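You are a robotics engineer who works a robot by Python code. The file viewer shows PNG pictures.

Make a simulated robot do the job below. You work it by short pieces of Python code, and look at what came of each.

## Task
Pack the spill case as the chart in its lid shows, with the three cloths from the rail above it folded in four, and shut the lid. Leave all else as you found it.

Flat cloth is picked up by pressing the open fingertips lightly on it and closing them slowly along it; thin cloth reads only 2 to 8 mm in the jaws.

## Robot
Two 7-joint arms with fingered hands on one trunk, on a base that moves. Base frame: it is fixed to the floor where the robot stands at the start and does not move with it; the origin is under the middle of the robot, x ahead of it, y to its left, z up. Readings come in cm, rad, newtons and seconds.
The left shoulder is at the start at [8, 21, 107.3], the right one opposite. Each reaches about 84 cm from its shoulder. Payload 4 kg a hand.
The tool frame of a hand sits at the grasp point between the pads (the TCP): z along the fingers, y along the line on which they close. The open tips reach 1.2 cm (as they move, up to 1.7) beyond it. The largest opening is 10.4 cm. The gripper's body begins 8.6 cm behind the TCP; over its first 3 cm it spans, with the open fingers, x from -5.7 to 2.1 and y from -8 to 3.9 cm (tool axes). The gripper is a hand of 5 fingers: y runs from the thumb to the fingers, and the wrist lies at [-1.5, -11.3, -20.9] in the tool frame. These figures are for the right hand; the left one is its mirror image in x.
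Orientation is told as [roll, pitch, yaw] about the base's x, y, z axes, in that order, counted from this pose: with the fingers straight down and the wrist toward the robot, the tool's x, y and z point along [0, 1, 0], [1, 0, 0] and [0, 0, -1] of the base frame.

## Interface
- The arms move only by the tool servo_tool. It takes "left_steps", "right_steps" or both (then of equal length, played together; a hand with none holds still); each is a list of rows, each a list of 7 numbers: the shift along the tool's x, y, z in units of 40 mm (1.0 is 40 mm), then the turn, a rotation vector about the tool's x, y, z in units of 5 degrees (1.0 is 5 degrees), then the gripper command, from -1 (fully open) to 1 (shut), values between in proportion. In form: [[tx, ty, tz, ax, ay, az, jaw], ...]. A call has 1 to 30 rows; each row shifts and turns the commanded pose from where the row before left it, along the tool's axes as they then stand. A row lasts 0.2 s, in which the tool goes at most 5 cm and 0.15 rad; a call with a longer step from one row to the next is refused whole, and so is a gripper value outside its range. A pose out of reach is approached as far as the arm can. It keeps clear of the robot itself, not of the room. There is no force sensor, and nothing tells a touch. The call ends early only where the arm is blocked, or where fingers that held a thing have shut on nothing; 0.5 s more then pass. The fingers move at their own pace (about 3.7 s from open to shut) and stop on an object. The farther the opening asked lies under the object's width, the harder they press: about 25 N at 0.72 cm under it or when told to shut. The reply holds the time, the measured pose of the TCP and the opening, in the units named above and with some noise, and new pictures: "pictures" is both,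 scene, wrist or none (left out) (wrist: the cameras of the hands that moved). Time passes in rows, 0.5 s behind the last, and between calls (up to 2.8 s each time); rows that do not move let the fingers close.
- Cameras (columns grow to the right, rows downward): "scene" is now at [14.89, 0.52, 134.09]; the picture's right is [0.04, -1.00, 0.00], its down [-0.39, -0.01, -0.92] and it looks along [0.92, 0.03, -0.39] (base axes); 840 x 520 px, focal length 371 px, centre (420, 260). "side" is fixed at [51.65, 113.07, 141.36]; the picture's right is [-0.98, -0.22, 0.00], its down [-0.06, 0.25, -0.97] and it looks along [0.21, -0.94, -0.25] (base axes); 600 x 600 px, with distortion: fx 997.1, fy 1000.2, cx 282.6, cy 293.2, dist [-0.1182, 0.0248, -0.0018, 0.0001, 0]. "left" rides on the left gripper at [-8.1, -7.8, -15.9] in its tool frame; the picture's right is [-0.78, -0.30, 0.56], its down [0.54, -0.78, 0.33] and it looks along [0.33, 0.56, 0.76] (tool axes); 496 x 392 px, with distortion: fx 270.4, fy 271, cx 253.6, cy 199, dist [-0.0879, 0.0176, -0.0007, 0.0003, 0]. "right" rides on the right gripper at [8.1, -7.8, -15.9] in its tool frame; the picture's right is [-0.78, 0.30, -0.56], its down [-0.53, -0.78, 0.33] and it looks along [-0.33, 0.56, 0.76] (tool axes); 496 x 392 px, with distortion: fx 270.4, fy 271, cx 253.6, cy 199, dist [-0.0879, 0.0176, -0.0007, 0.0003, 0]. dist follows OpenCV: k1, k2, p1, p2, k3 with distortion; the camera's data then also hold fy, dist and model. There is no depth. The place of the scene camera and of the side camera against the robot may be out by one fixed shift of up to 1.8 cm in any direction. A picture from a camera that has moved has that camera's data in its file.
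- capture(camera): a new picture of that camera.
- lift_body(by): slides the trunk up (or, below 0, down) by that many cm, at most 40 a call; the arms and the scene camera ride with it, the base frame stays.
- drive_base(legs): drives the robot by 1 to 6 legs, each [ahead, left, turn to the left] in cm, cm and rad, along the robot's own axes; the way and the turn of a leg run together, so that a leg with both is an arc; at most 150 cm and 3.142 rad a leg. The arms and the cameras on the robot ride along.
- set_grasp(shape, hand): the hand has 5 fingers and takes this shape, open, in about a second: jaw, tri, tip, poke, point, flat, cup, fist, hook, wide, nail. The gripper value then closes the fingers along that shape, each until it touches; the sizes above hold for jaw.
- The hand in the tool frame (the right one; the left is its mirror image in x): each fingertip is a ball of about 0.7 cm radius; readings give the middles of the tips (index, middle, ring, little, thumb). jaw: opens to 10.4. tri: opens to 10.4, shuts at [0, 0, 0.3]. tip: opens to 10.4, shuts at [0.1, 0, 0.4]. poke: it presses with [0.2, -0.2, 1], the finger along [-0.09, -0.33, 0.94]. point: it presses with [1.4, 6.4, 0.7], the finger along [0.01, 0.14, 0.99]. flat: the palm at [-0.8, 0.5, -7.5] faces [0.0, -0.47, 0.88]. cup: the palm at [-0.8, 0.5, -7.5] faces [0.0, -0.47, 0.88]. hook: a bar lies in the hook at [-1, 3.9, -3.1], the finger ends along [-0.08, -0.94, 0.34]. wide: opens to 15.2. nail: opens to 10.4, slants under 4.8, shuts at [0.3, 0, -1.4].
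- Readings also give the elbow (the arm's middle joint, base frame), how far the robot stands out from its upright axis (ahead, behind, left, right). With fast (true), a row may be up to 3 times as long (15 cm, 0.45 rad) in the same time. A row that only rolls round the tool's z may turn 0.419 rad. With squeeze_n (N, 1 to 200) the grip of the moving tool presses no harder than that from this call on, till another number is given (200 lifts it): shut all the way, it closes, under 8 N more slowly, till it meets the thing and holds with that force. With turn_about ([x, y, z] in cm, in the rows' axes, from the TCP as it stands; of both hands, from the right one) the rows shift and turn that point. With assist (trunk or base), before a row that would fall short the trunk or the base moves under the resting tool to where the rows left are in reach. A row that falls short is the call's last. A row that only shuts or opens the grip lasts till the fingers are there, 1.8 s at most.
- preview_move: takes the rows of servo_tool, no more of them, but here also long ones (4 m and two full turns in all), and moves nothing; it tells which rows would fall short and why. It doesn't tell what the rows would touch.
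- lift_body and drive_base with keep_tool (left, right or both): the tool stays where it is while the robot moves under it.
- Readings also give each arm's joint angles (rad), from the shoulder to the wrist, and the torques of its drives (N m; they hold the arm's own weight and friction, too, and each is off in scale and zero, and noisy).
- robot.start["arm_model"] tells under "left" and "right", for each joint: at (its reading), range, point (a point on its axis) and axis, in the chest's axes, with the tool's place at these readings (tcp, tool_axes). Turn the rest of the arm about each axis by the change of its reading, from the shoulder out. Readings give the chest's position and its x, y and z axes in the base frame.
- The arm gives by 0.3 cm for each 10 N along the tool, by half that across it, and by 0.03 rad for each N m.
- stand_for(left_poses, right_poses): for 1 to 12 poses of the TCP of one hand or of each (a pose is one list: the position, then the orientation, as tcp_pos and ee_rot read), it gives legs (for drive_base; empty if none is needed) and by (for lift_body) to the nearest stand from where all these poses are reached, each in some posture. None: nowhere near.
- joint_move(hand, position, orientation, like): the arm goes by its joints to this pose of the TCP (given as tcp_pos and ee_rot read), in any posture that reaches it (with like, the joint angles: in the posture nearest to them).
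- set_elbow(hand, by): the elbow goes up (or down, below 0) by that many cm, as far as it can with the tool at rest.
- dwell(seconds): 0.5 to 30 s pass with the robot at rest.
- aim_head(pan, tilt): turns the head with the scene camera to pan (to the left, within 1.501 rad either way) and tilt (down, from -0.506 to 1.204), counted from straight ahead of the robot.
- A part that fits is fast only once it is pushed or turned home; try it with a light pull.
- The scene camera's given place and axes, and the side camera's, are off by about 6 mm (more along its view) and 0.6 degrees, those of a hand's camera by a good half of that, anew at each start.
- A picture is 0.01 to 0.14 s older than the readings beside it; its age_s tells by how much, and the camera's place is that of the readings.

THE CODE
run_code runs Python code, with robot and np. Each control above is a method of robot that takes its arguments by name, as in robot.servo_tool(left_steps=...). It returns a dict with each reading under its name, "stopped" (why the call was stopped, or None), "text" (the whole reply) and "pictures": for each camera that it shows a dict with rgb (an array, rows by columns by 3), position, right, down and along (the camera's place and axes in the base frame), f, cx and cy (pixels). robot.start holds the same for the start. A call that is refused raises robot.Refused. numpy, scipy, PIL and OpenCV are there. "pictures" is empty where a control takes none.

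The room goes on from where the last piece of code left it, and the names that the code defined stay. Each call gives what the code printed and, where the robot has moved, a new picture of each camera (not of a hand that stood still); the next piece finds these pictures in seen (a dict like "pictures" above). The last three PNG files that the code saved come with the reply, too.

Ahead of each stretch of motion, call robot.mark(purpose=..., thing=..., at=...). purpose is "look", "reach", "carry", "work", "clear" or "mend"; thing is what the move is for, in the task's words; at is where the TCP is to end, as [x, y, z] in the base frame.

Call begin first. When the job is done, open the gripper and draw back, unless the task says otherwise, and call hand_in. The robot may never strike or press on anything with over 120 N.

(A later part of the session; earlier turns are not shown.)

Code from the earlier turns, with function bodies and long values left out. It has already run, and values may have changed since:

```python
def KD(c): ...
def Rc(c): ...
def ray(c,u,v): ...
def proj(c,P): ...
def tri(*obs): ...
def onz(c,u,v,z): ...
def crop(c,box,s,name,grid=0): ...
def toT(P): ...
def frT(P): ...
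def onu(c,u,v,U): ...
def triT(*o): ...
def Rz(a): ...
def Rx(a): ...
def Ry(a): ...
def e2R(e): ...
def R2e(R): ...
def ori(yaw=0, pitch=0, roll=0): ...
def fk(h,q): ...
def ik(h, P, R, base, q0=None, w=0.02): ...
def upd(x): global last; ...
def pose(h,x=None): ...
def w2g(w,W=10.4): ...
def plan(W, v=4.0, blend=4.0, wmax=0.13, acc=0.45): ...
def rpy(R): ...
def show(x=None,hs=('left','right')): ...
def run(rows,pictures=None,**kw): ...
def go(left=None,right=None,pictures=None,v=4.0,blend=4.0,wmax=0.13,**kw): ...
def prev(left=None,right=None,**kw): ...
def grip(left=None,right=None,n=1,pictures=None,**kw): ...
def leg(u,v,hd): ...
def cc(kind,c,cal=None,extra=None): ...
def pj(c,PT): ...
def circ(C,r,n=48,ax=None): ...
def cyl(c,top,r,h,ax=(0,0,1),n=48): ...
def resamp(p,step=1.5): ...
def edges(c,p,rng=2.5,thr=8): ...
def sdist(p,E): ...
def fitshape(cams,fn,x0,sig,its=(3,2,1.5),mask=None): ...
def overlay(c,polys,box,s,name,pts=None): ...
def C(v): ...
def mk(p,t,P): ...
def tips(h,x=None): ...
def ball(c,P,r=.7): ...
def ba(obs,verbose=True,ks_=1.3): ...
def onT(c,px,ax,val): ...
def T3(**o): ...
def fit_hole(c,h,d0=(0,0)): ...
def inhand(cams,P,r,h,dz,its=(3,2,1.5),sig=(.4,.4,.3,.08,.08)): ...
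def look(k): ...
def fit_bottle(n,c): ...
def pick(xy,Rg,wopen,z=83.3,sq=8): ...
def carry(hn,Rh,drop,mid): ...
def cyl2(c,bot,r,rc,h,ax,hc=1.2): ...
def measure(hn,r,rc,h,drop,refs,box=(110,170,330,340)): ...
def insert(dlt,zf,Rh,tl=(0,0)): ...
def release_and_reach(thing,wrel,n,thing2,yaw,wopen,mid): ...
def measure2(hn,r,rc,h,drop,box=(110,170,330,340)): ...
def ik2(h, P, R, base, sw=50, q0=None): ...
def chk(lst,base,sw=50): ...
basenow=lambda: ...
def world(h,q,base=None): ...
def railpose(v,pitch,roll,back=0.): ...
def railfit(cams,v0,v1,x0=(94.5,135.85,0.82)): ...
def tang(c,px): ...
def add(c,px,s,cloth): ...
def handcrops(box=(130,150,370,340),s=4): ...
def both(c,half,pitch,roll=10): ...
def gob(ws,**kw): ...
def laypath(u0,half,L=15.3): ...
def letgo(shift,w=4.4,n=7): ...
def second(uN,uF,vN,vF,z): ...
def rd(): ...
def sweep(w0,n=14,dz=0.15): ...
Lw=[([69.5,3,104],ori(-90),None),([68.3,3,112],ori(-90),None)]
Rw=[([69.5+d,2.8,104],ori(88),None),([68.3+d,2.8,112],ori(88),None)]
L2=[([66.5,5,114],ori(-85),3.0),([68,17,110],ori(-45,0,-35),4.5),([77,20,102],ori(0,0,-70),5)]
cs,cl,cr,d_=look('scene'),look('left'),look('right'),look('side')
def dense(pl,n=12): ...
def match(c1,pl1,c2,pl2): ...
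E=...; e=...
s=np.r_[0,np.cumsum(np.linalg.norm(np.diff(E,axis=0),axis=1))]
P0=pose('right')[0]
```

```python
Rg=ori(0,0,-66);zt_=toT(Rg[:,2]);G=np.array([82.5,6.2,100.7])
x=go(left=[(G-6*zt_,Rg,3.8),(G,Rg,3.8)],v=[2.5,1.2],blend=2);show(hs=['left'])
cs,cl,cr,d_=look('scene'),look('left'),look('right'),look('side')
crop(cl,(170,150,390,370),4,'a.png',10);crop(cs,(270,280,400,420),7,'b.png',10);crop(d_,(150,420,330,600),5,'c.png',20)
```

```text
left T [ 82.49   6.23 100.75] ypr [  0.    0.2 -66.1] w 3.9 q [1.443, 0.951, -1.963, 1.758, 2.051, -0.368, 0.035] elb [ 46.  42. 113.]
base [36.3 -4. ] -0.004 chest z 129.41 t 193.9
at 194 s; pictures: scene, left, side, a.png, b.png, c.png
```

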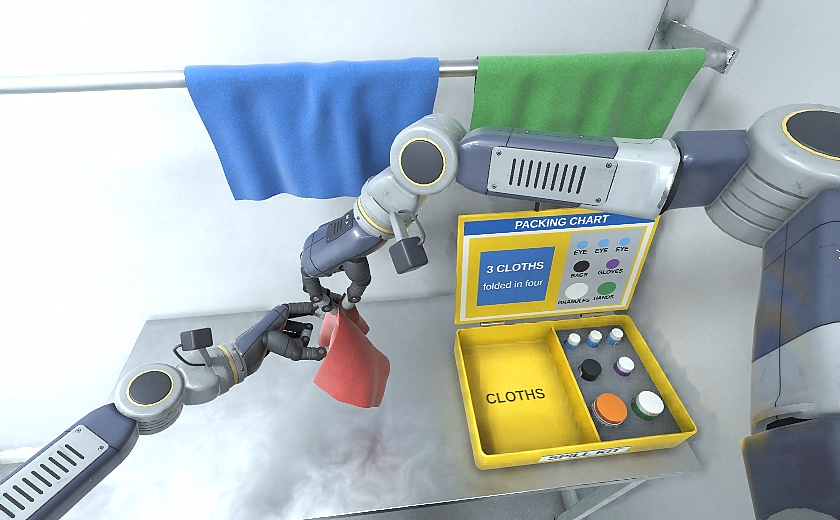

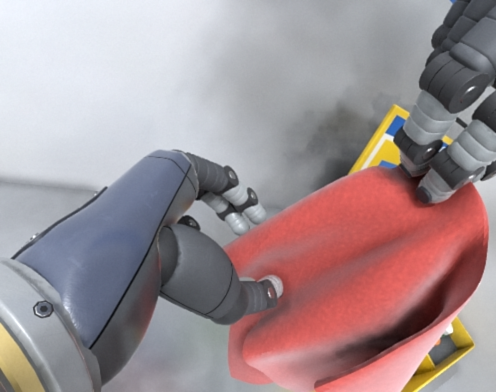

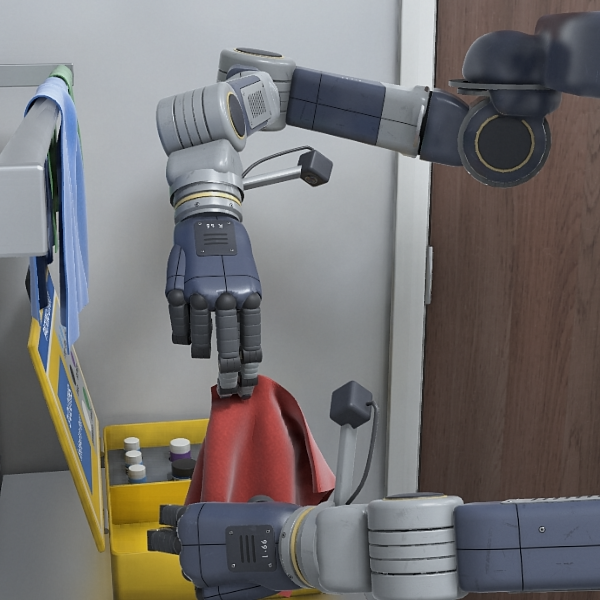

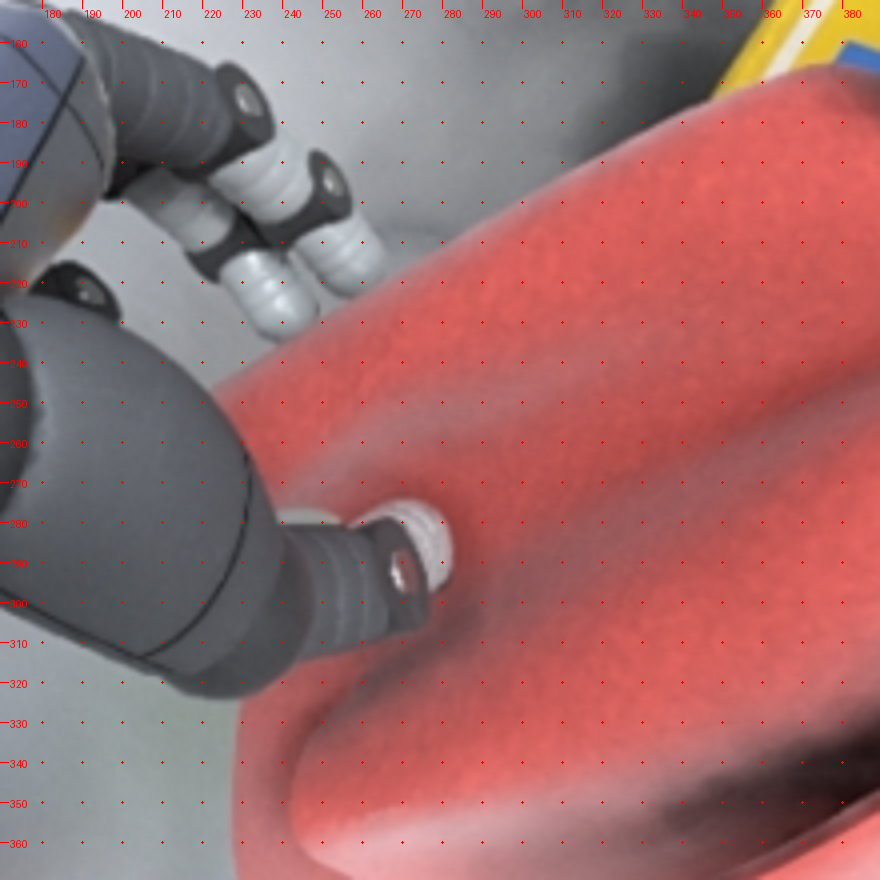

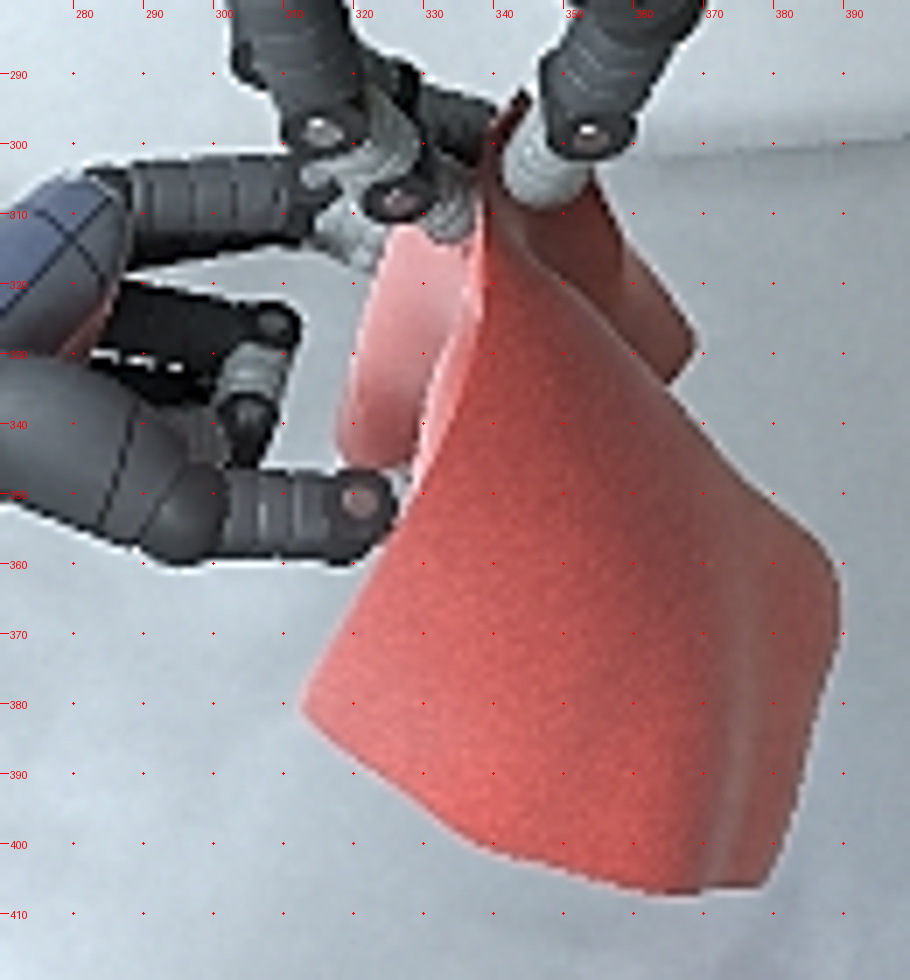

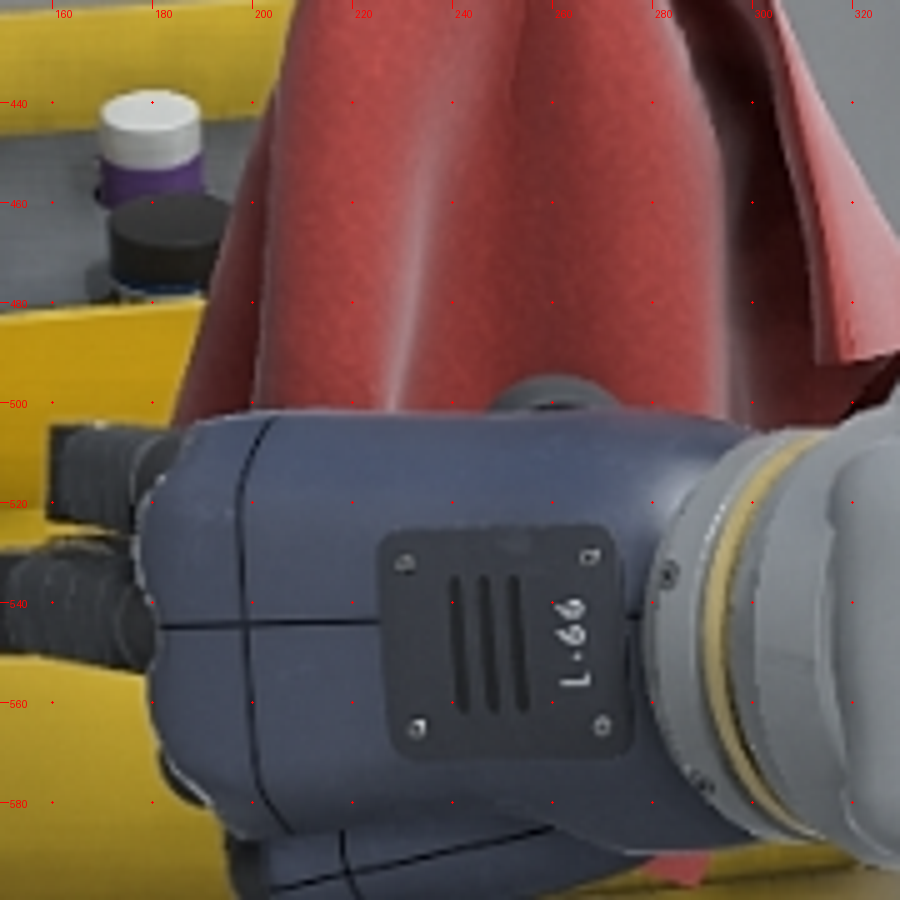

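```python
x=grip(left=0,n=1,squeeze_n=15);show(hs=['left']);print(x['left_fingertips'])
crop(look('left'),(170,150,390,370),4,'a.png')
Lw=[([82,10,108],ori(0,0,-58),None),([81.5,13.3,119],ori(0,0,-42),None)];Rw=[([80,2.8,116],None,None),([80,2.8,120],None,None)]
L2=[([81,15,120],ori(0,0,-30),None),([79,16,123],ori(0,0,0),None),([78,16,125],ori(0,0,30),None)]
R2=[([79,0,123],ori(80),3),([78,-10,118],ori(45,0,25),4.5),([78,-10,102],ori(0,0,62),4.5)]
x=prev(left=Lw+L2,right=Rw+R2)
```

```text
left T [ 82.49   6.29 100.71] ypr [  0.    0.2 -66.1] w 0.0 q [1.445, 0.948, -1.963, 1.756, 2.051, -0.372, 0.031] elb [ 46.  42. 113.]
base [36.3 -4. ] -0.004 chest z 129.41 t 197.4
[[-1.17, 0.34, 0.41], [1.01, 0.18, 0.42], [2.48, -0.6, -6.46], [3.63, -0.56, -7.13], [-0.21, -0.79, 0.49]]
22 rows: left hand would fall short: row 19, 20, 21 (row 19: the arm would meet the robot's body; short by 0.2 cm and 0.052 rad; another posture of the arm reaches the last pose; with assist the robot looks for a place from which the rows are in reach)
left fingertips at the last pose, as now bent (base frame): [[65.9, 45.0, 124.1], [64.9, 46.7, 125.2], [65.2, 44.5, 131.9], [64.9, 45.2, 133.0], [64.5, 45.4, 124.5]]
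right fingertips at the last pose, as now bent (base frame): [[76.2, 23.0, 102.5], [76.5, 22.1, 101.1], [78.0, 15.3, 102.9], [78.2, 14.4, 102.1], [75.0, 21.8, 102.2]]
at 198 s; pictures: scene, left, side, a.png
```

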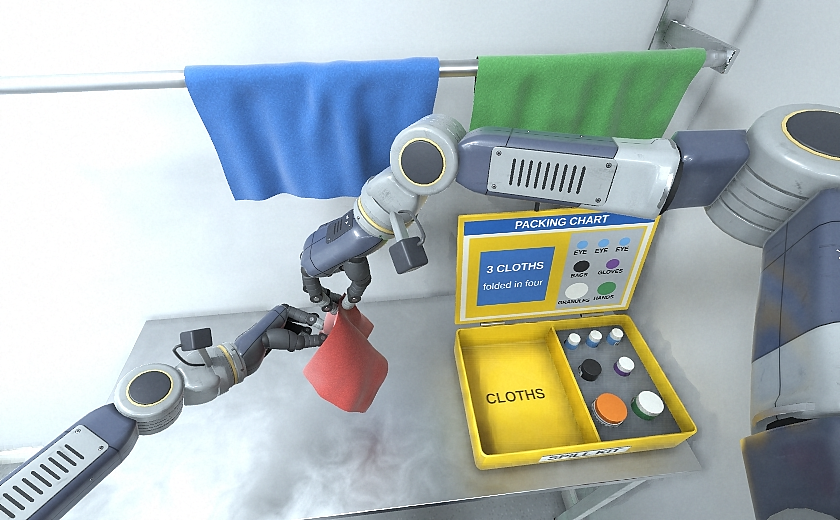

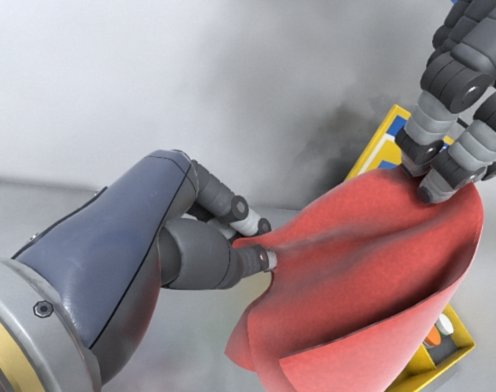

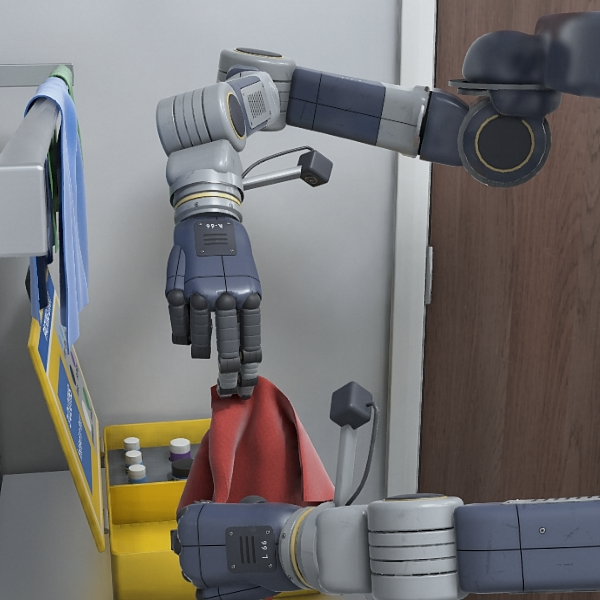

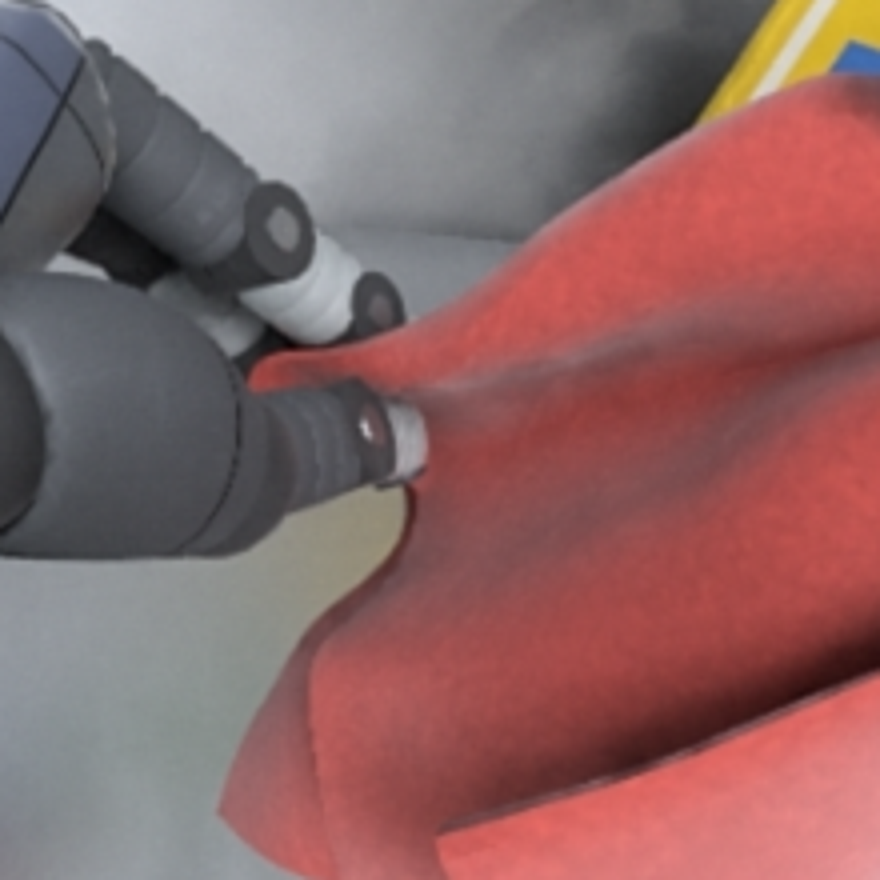

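```python
L2=[([81.5,15,120],ori(0,0,-30),None),([81.5,17,121],ori(0,0,-5),None),([81.5,19,122],ori(0,0,15),None)]
R2=[([79,0,123],ori(80),3),([78,-9,118],ori(45,0,25),4.5),([80,-7,102],ori(0,0,62),4.5)]
x=prev(left=Lw+L2,right=Rw+R2)
if 'every row is in reach' in x['text']:
    x=go(left=Lw,right=Rw,v=2.5);show()
    crop(look('left'),(170,150,496,392),3,'a.png')
```

```text
22 rows: every row is in reach
left fingertips at the last pose, as now bent (base frame): [[67.9, 49.0, 121.3], [66.9, 50.9, 121.9], [66.5, 50.3, 128.9], [66.1, 51.2, 129.8], [66.5, 49.5, 121.5]]
right fingertips at the last pose, as now bent (base frame): [[76.9, 26.5, 102.5], [77.1, 25.7, 101.1], [78.7, 18.9, 102.9], [78.8, 18.0, 102.0], [75.6, 25.4, 102.1]]
left T [ 81.57  13.19 118.94] ypr [ -0.2  -0.1 -42. ] w 0.0 q [1.417, 1.529, -1.37, 2.033, 1.738, -0.84, 0.84] elb [ 47.  47. 128.]
right T [ 80.     2.89 120.06] ypr [88.   0.4 -0.1] w 0.74 q [0.353, 1.864, -1.471, 1.484, 2.108, -1.086, -0.428] elb [ 70. -37. 138.]
base [36.3 -4. ] -0.004 chest z 129.49 t 200.3
at 201 s; pictures: scene, right, left, side, a.png
```

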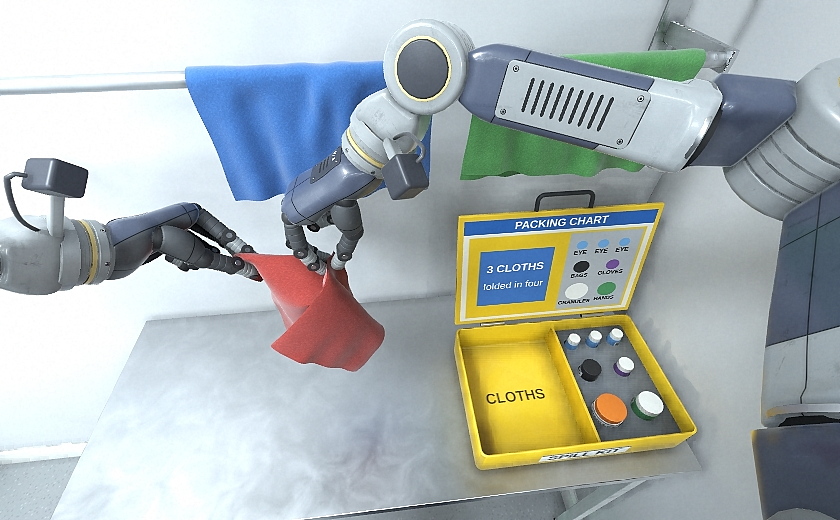

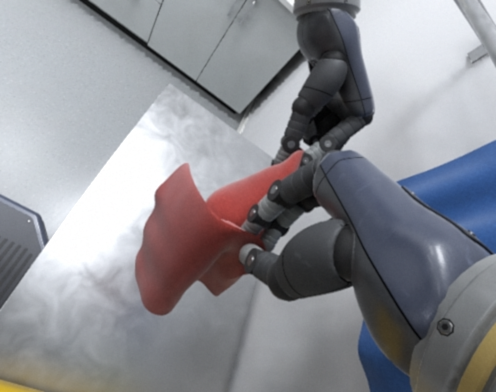

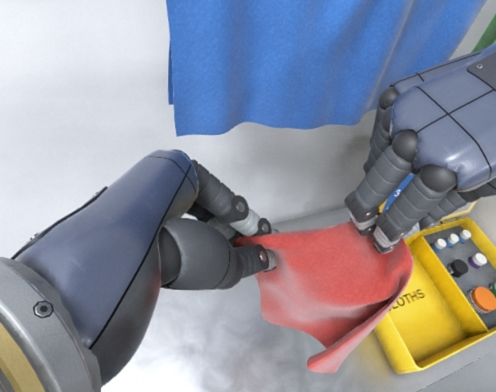

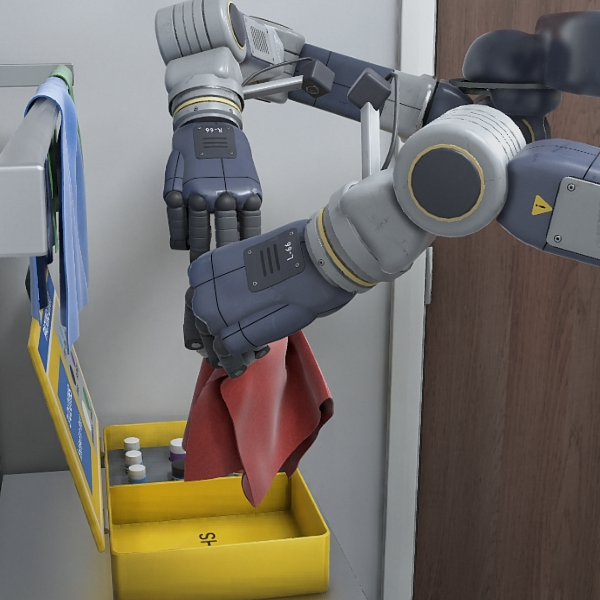

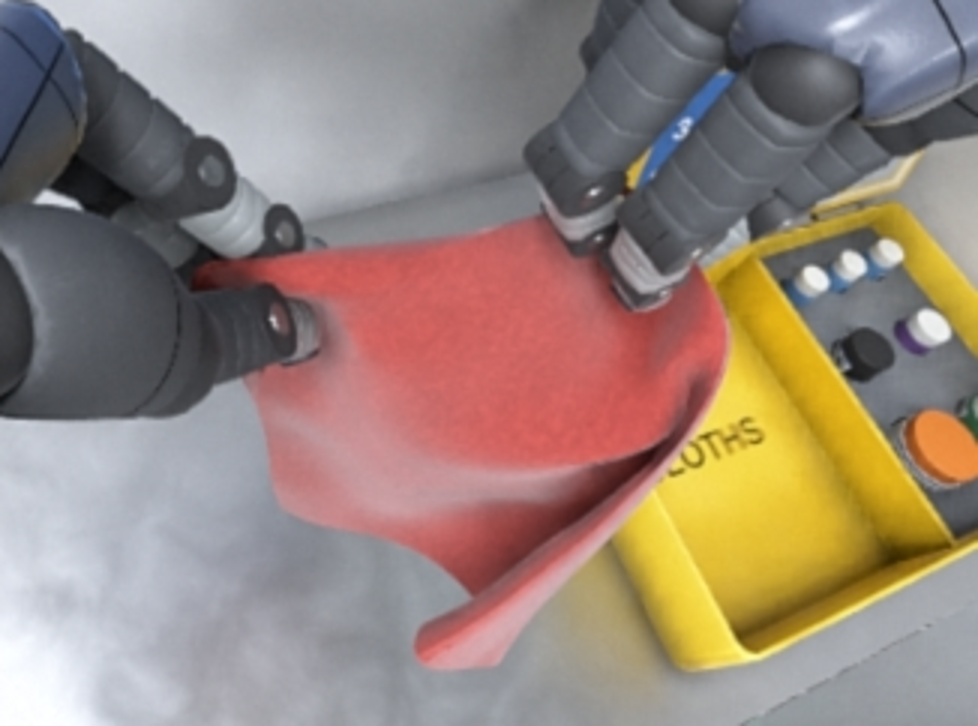

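```python
x=grip(right=3.0)
x=go(left=L2,right=R2,v=3);show()
cs,cl,cr,d_=look('scene'),look('left'),look('right'),look('side')
crop(cs,(170,200,400,460),4,'a.png',10);crop(d_,(120,300,360,600),4,'b.png',20);crop(cr,(0,60,300,392),3,'c.png',20)
```

```text
left T [ 81.49  18.9  122.1 ] ypr [ 0.3  0.1 15.2] w 0.0 q [0.934, 1.74, -1.107, 2.011, 1.223, -1.796, 0.894] elb [ 61.  42. 134.]
right T [ 80.    -7.14 102.04] ypr [ 0.1 -0.  61.9] w 4.45 q [1.288, 0.955, -2.007, 1.937, 0.963, -0.271, 1.126] elb [ 49. -49. 113.]
base [36.3 -4. ] -0.004 chest z 129.42 t 210.4
at 211 s; pictures: scene, right, left, side, a.png, b.png, c.png
```

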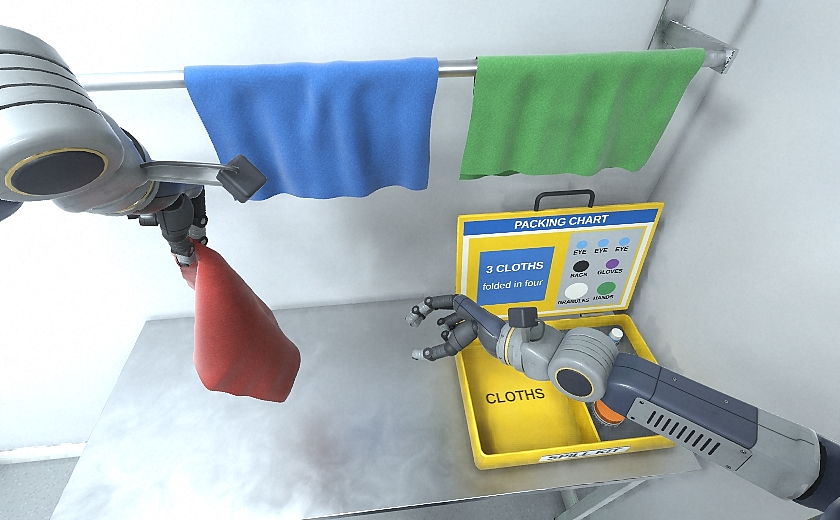

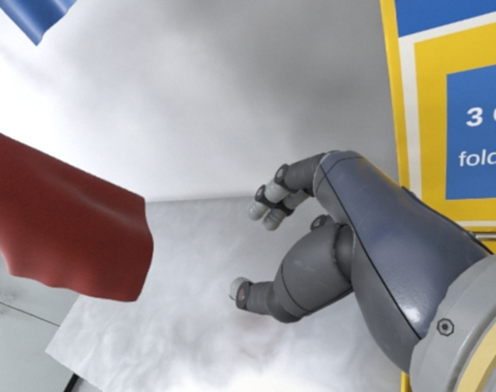

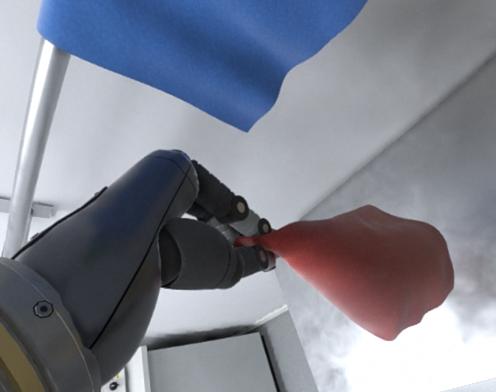

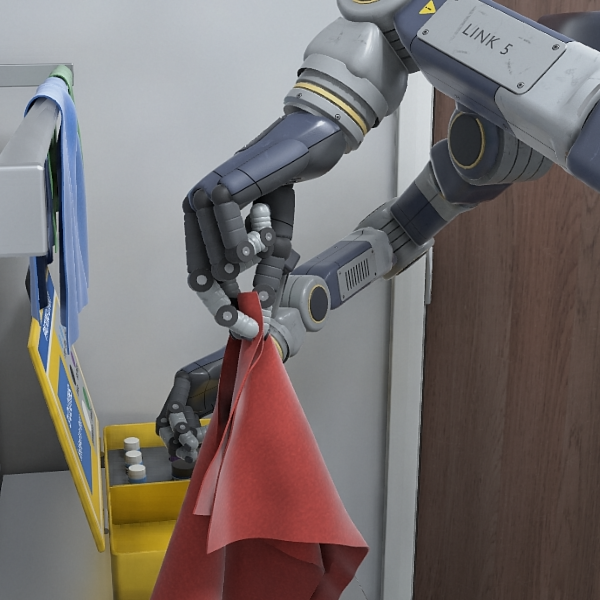

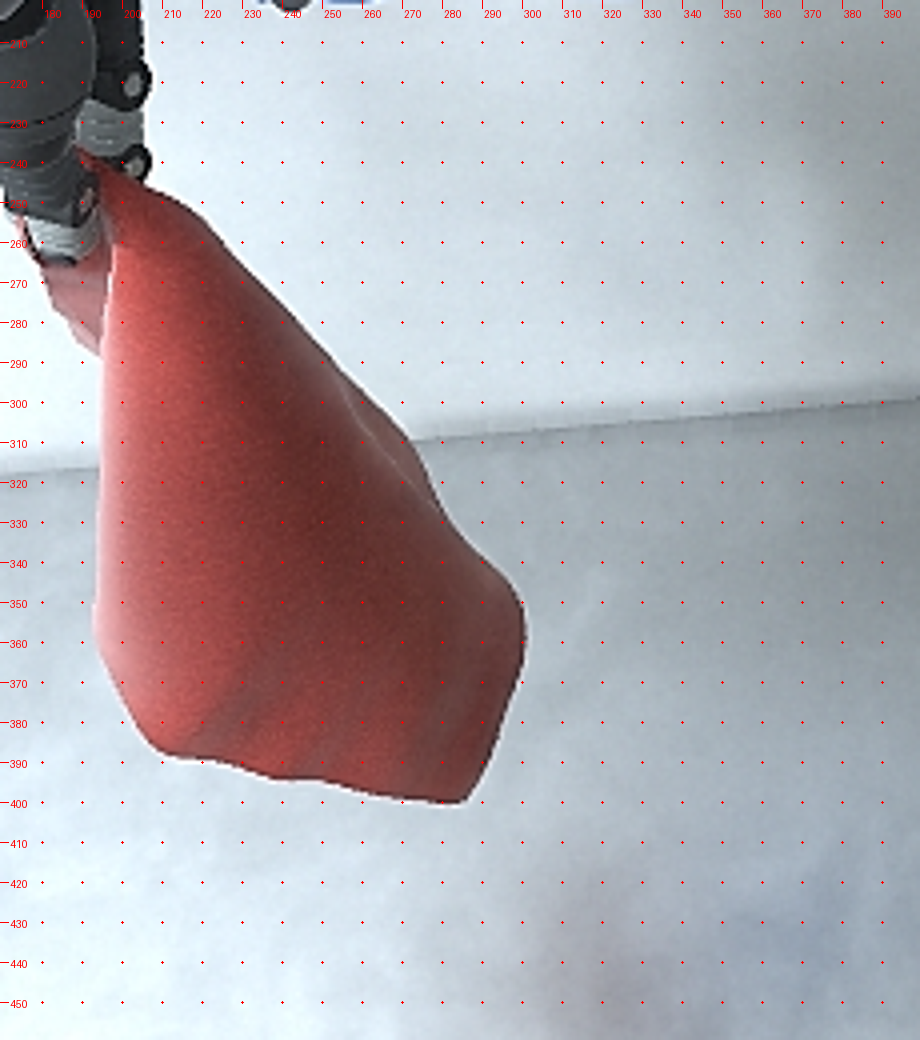

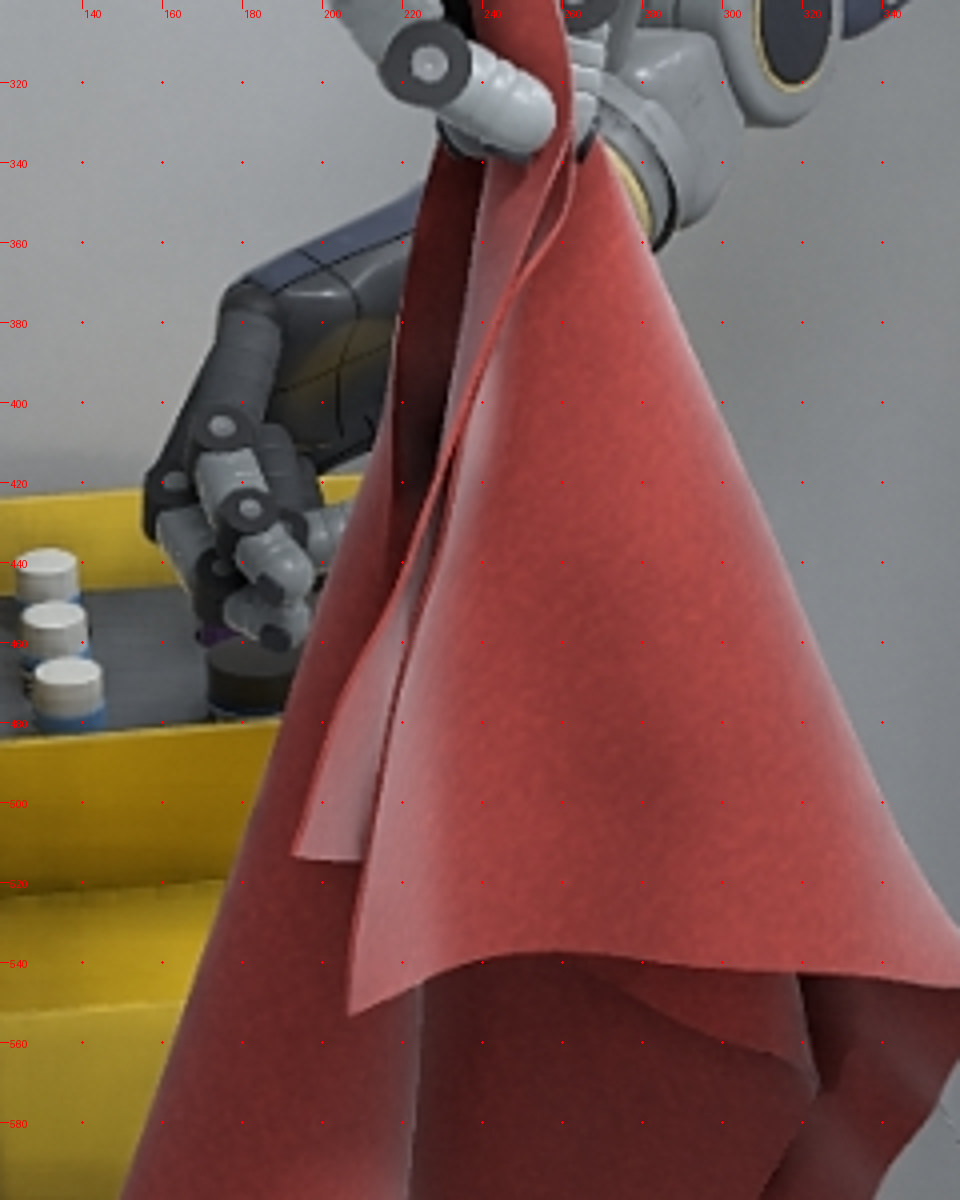

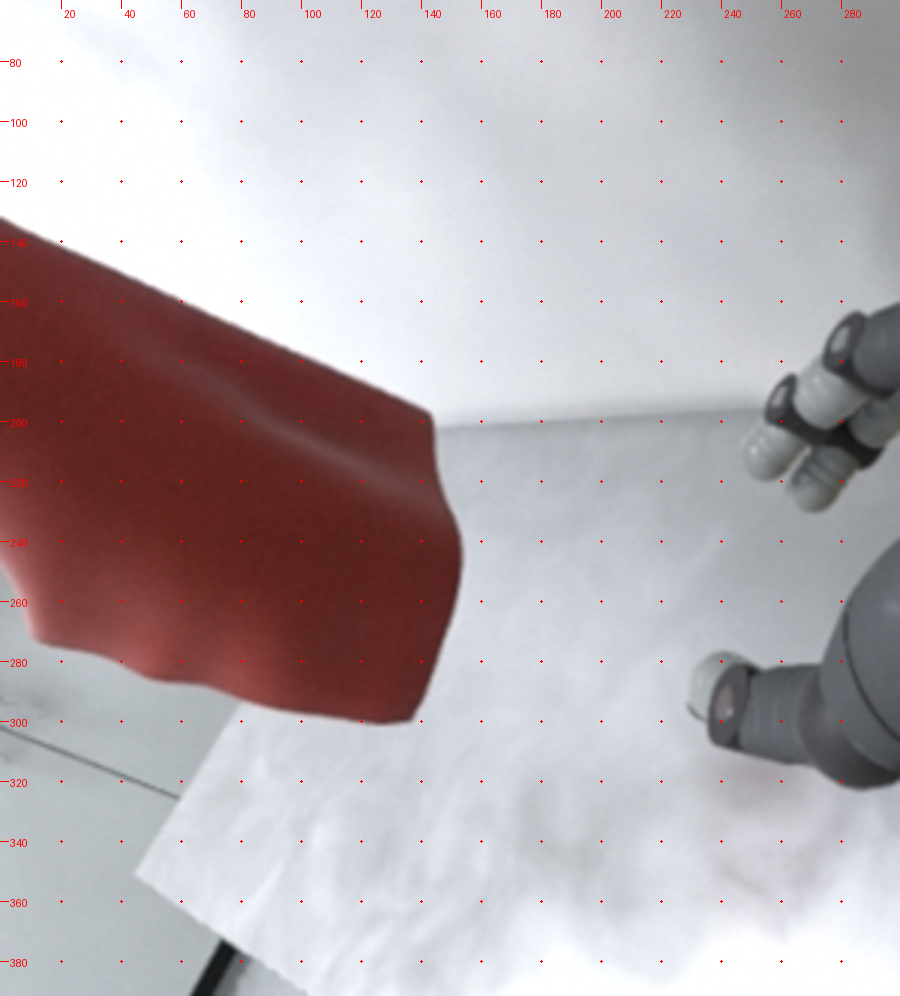

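```python
crop(cl,(320,190,470,350),6,'a.png',10)
print('near corner',triT((cs,285.5,399.5),(cr,136.5,300)))
E,e=match(cr,[(136.5,300),(143,285),(149,268),(153,250),(153,238),(148,226),(144.5,214),(143.5,199)],cs,[(285.5,399.5),(291,390),(296,375),(300.5,360),(299.5,350),(294,342),(284,334),(278,323),(273,311)])
s=np.r_[0,np.cumsum(np.linalg.norm(np.diff(E,axis=0),axis=1))];P0=pose('left')[0]
for i in range(0,len(E),3): print(E[i].round(1),round(s[i],1),round(e[i],2),'dist',np.linalg.norm(E[i]-P0).round(1),pj(cl,E[i])[0].round())
print(E[-1],s[-1],pj(cl,E[-1]))
for px in [(193,513),(207,553)]: print(onT(d_,px,1,20).round(1))
```

```text
near corner (array([76.5, 14.8, 92.3]), [0.06, 0.06])
[76.5 14.8 92.3] 0.0 0.13 dist 30.5 [455. 279.]
[77.5 14.  93. ] 1.5 0.03 dist 29.8 [454. 269.]
[78.7 13.6 93.4] 2.8 0.07 dist 29.3 [451. 259.]
[79.9 13.  94.2] 4.3 0.03 dist 28.6 [448. 249.]
[81.1 12.6 94.9] 5.8 0.05 dist 28.0 [444. 238.]
[82.4 12.4 95.5] 7.3 0.03 dist 27.4 [438. 229.]
[83.2 12.5 96. ] 8.2 0.02 dist 26.9 [432. 224.]
[84.1 13.  96.3] 9.3 0.02 dist 26.6 [423. 220.]
[84.9 13.8 96.8] 10.6 0.04 dist 26.0 [414. 218.]
[86.  15.1 96.9] 12.4 0.04 dist 25.9 [400. 216.]
[86.8 15.6 97.4] 13.5 0.03 dist 25.4 [392. 213.]
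[88.1 16.4 97.9] 15.0 0.07 dist 25.3 [381. 208.]
[89.10636427 16.83679144 98.22      ] 16.157232494426804 [[373.3008229  204.22793332]]
[ 85.7  20.  108.5]
[ 84.8  20.  105.2]
at 211 s; pictures: a.png
```

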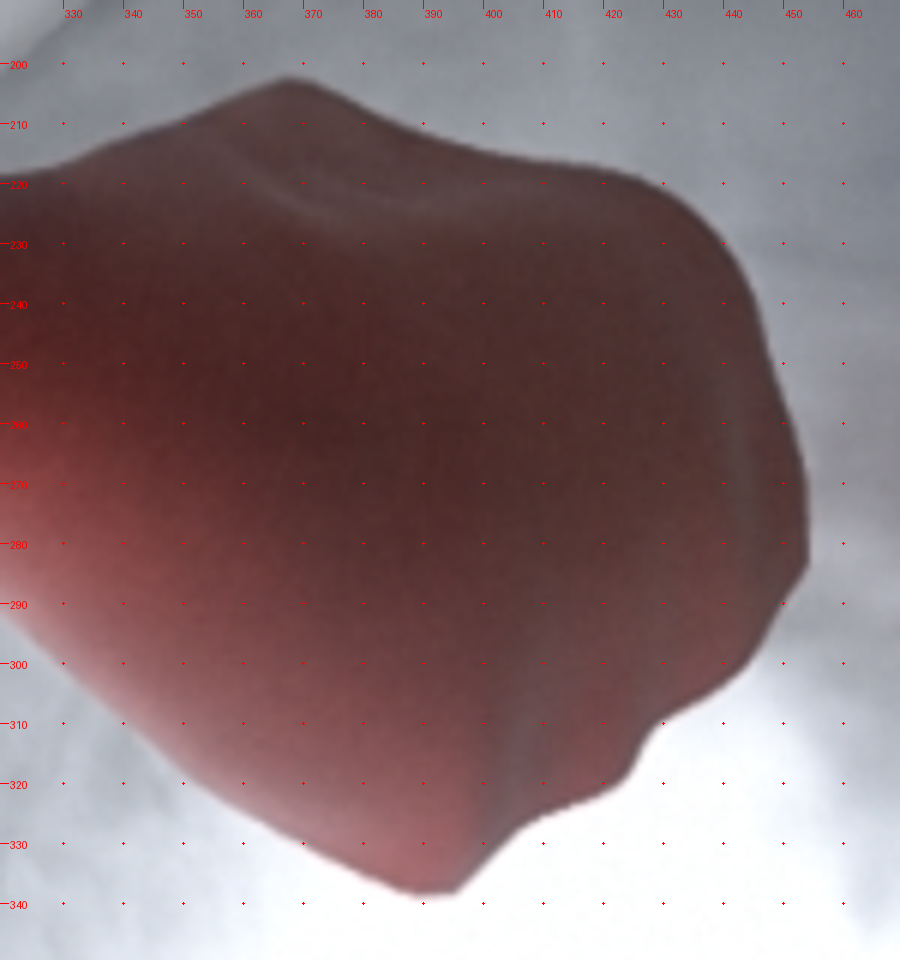

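```python
Lw=[([81,17,122.5],ori(-75,0,10),None)]
x=prev(left=Lw)
if 'every row is in reach' in x['text']:
    x=go(left=Lw,v=2,wmax=0.1);show(hs=['left'])
    cs,cl,cr,d_=look('scene'),look('left'),look('right'),look('side')
    crop(cs,(170,220,400,460),4,'a.png',10);crop(cl,(230,150,496,392),4,'b.png',10);crop(cr,(0,100,240,392),4,'c.png',10)
```

```text
12 rows: every row is in reach
left fingertips at the last pose, as now bent (base frame): [[66.8, 47.0, 121.9], [68.3, 48.5, 122.3], [68.3, 49.0, 129.3], [69.0, 49.8, 130.1], [66.9, 48.4, 122.0]]
left T [ 81.05  17.02 122.5 ] ypr [-74.9  -0.1  10. ] w 0.0 q [1.042, 1.463, -0.916, 1.735, 1.813, -1.609, -0.616] elb [ 58.  43. 125.]
base [36.3 -4. ] -0.004 chest z 129.48 t 214.7
at 216 s; pictures: scene, left, side, a.png, b.png, c.png
```

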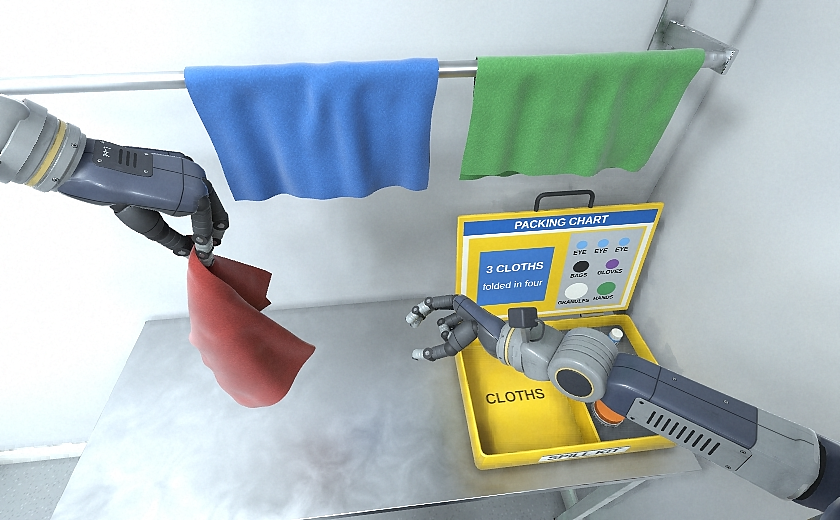

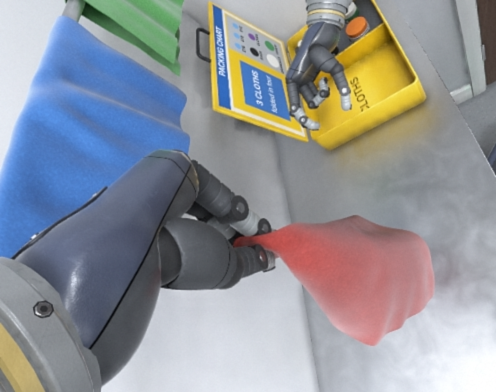

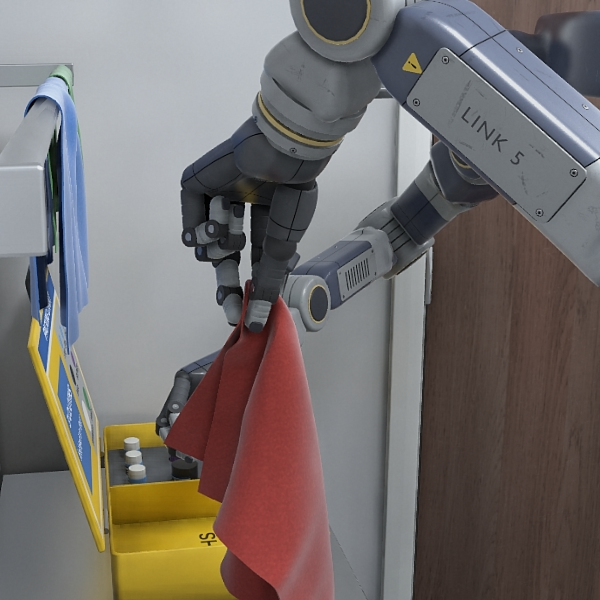

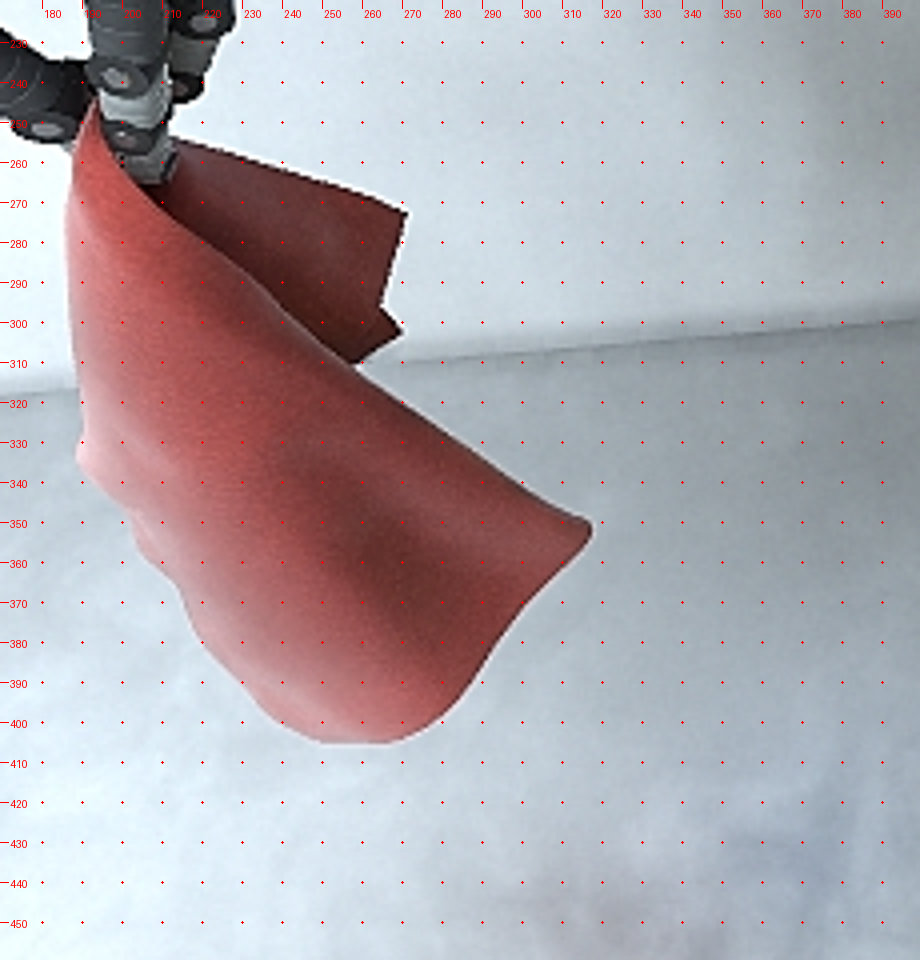

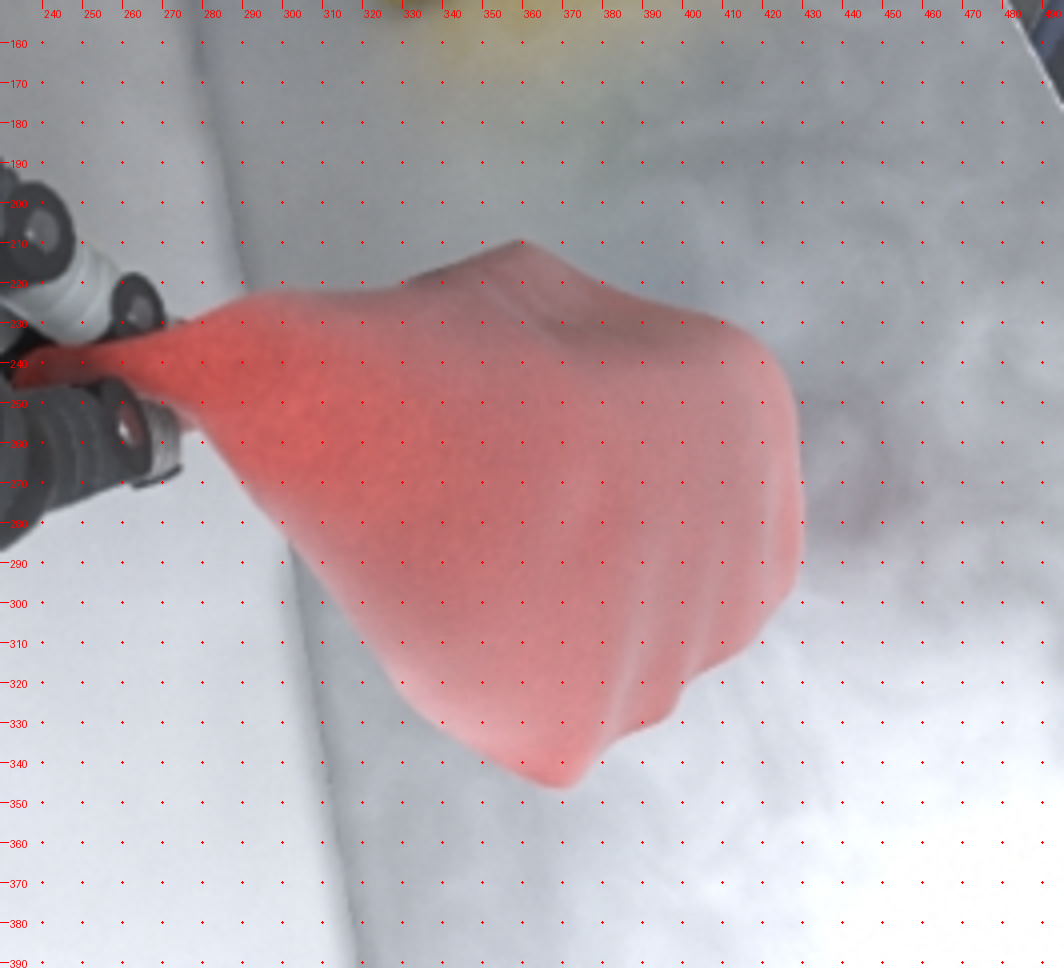

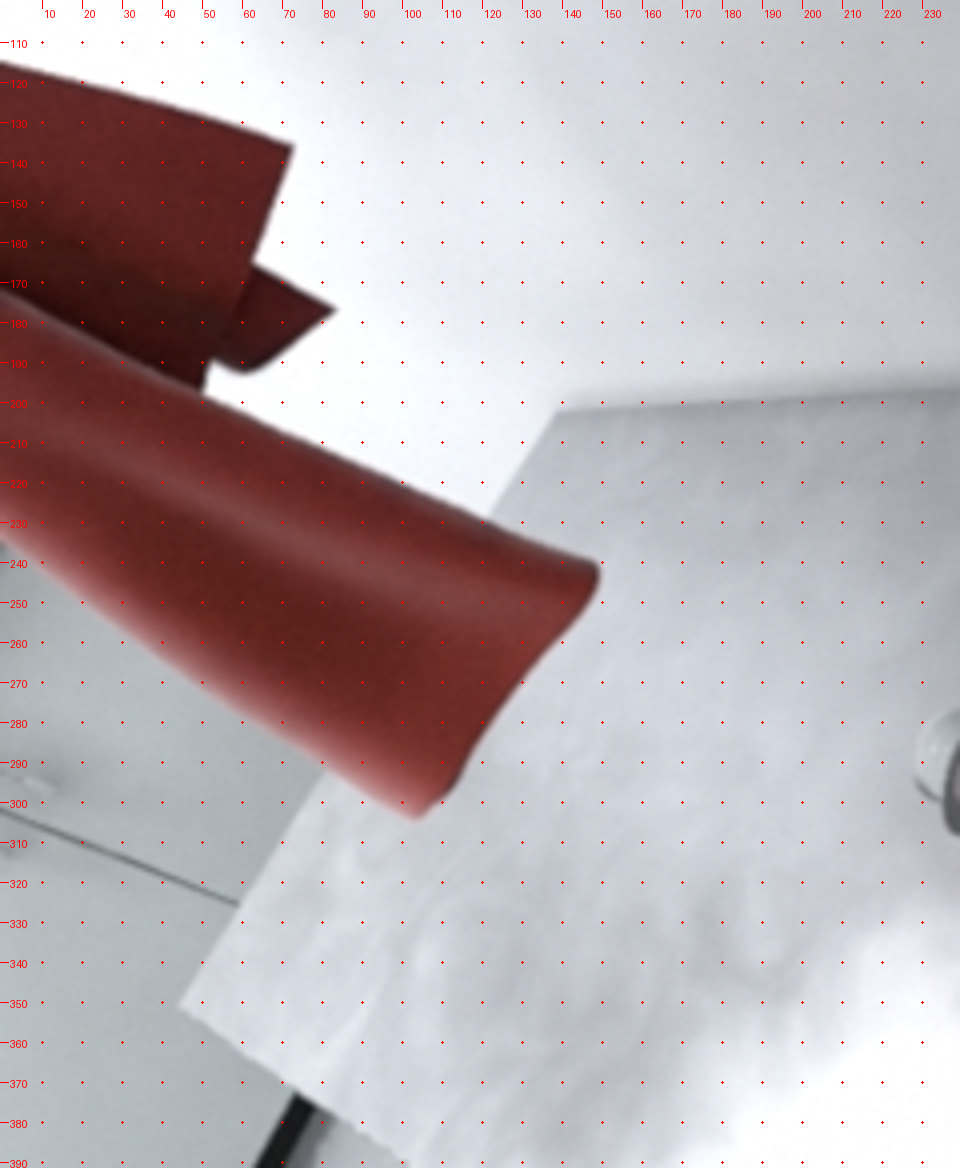

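```python
tip,e=triT((cs,317.5,352),(cr,149.3,242.5),(cl,359.5,209));print('tip',tip,e)
E,e=match(cr,[(149.3,243),(143,253),(133,264),(124,276),(117,287),(111,298)],cs,[(317.5,352.5),(309,362),(300,372),(293,383),(285,394),(276,401)])
for i in range(0,len(E),4): print(E[i].round(1),round(e[i],2))
A,e1=triT((cs,271,272.5),(cr,73,135.5),(d_,164,443));Bq,e2=triT((cs,270,302.5),(cr,83.5,176.5),(d_,198,492));P0=pose('left')[0]
print(A,e1,np.linalg.norm(A-P0),Bq,e2,np.linalg.norm(Bq-P0))
E,e=match(cr,[(147,240),(120,229),(90,215),(50,198),(10,177)],cs,[(315,349),(298,339),(278,325),(256,310),(232,291)])
for i in range(0,len(E),4): print('crest',E[i].round(1),round(e[i],2))
```

```text
tip [81.1  8.6 99. ] [0.3, 0.41, 0.14]
[81.2  8.8 98.8] 0.71
[80.5  8.9 99.1] 0.01
[79.5  9.9 98.6] 0.02
[78.5 11.  98.2] 0.03
[77.4 11.9 97.8] 0.03
[76.4 12.6 97.3] 0.04
[75.4 14.  96.4] 0.08
[ 87.2  13.6 111.2] [0.12, 0.04, 0.08] 13.311266455726525 [ 84.8  14.4 107.4] [0.07, 0.01, 0.06] 15.777445986997792
crest [81.8  9.6 98.9] 0.17
crest [ 81.6  10.8 101.3] 0.02
crest [ 81.2  11.5 103.9] 0.05
crest [ 80.7  12.4 106.7] 0.01
crest [ 80.2  13.1 109.7] 0.03
crest [ 80.1  14.3 112.5] 0.09
at 216 s; pictures: none, as the robot has not moved
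```

```python
Rg=ori(28,0,66);zt_=toT(Rg[:,2]);G=np.array([80.95,11.25,100.6])
Rw=[(G-7*zt_,Rg,5),(G,Rg,5)]
x=prev(right=Rw)
if 'every row is in reach' in x['text']:
    x=go(right=Rw,v=[2.5,1.2],blend=2);show(hs=['right'])
    cs,cl,cr=look('scene'),look('left'),look('right')
    crop(cs,(230,270,390,420),6,'a.png',10);crop(cl,(270,130,450,300),5,'b.png',10);crop(cr,(130,150,350,370),4,'c.png',10)
```

```text
8 rows: every row is in reach
right fingertips at the last pose, as now bent (base frame): [[71.0, 45.3, 101.2], [71.6, 45.0, 99.7], [74.1, 38.3, 100.6], [74.8, 37.6, 99.8], [67.7, 40.5, 100.5]]
right T [ 81.01  11.34 100.62] ypr [27.8  0.  66. ] w 4.86 q [0.258, 1.417, -2.211, 1.374, 1.002, 0.365, 1.74] elb [ 73. -34. 126.]
base [36.3 -4. ] -0.004 chest z 129.52 t 218.8
at 219 s; pictures: scene, right, side, a.png, b.png, c.png
```

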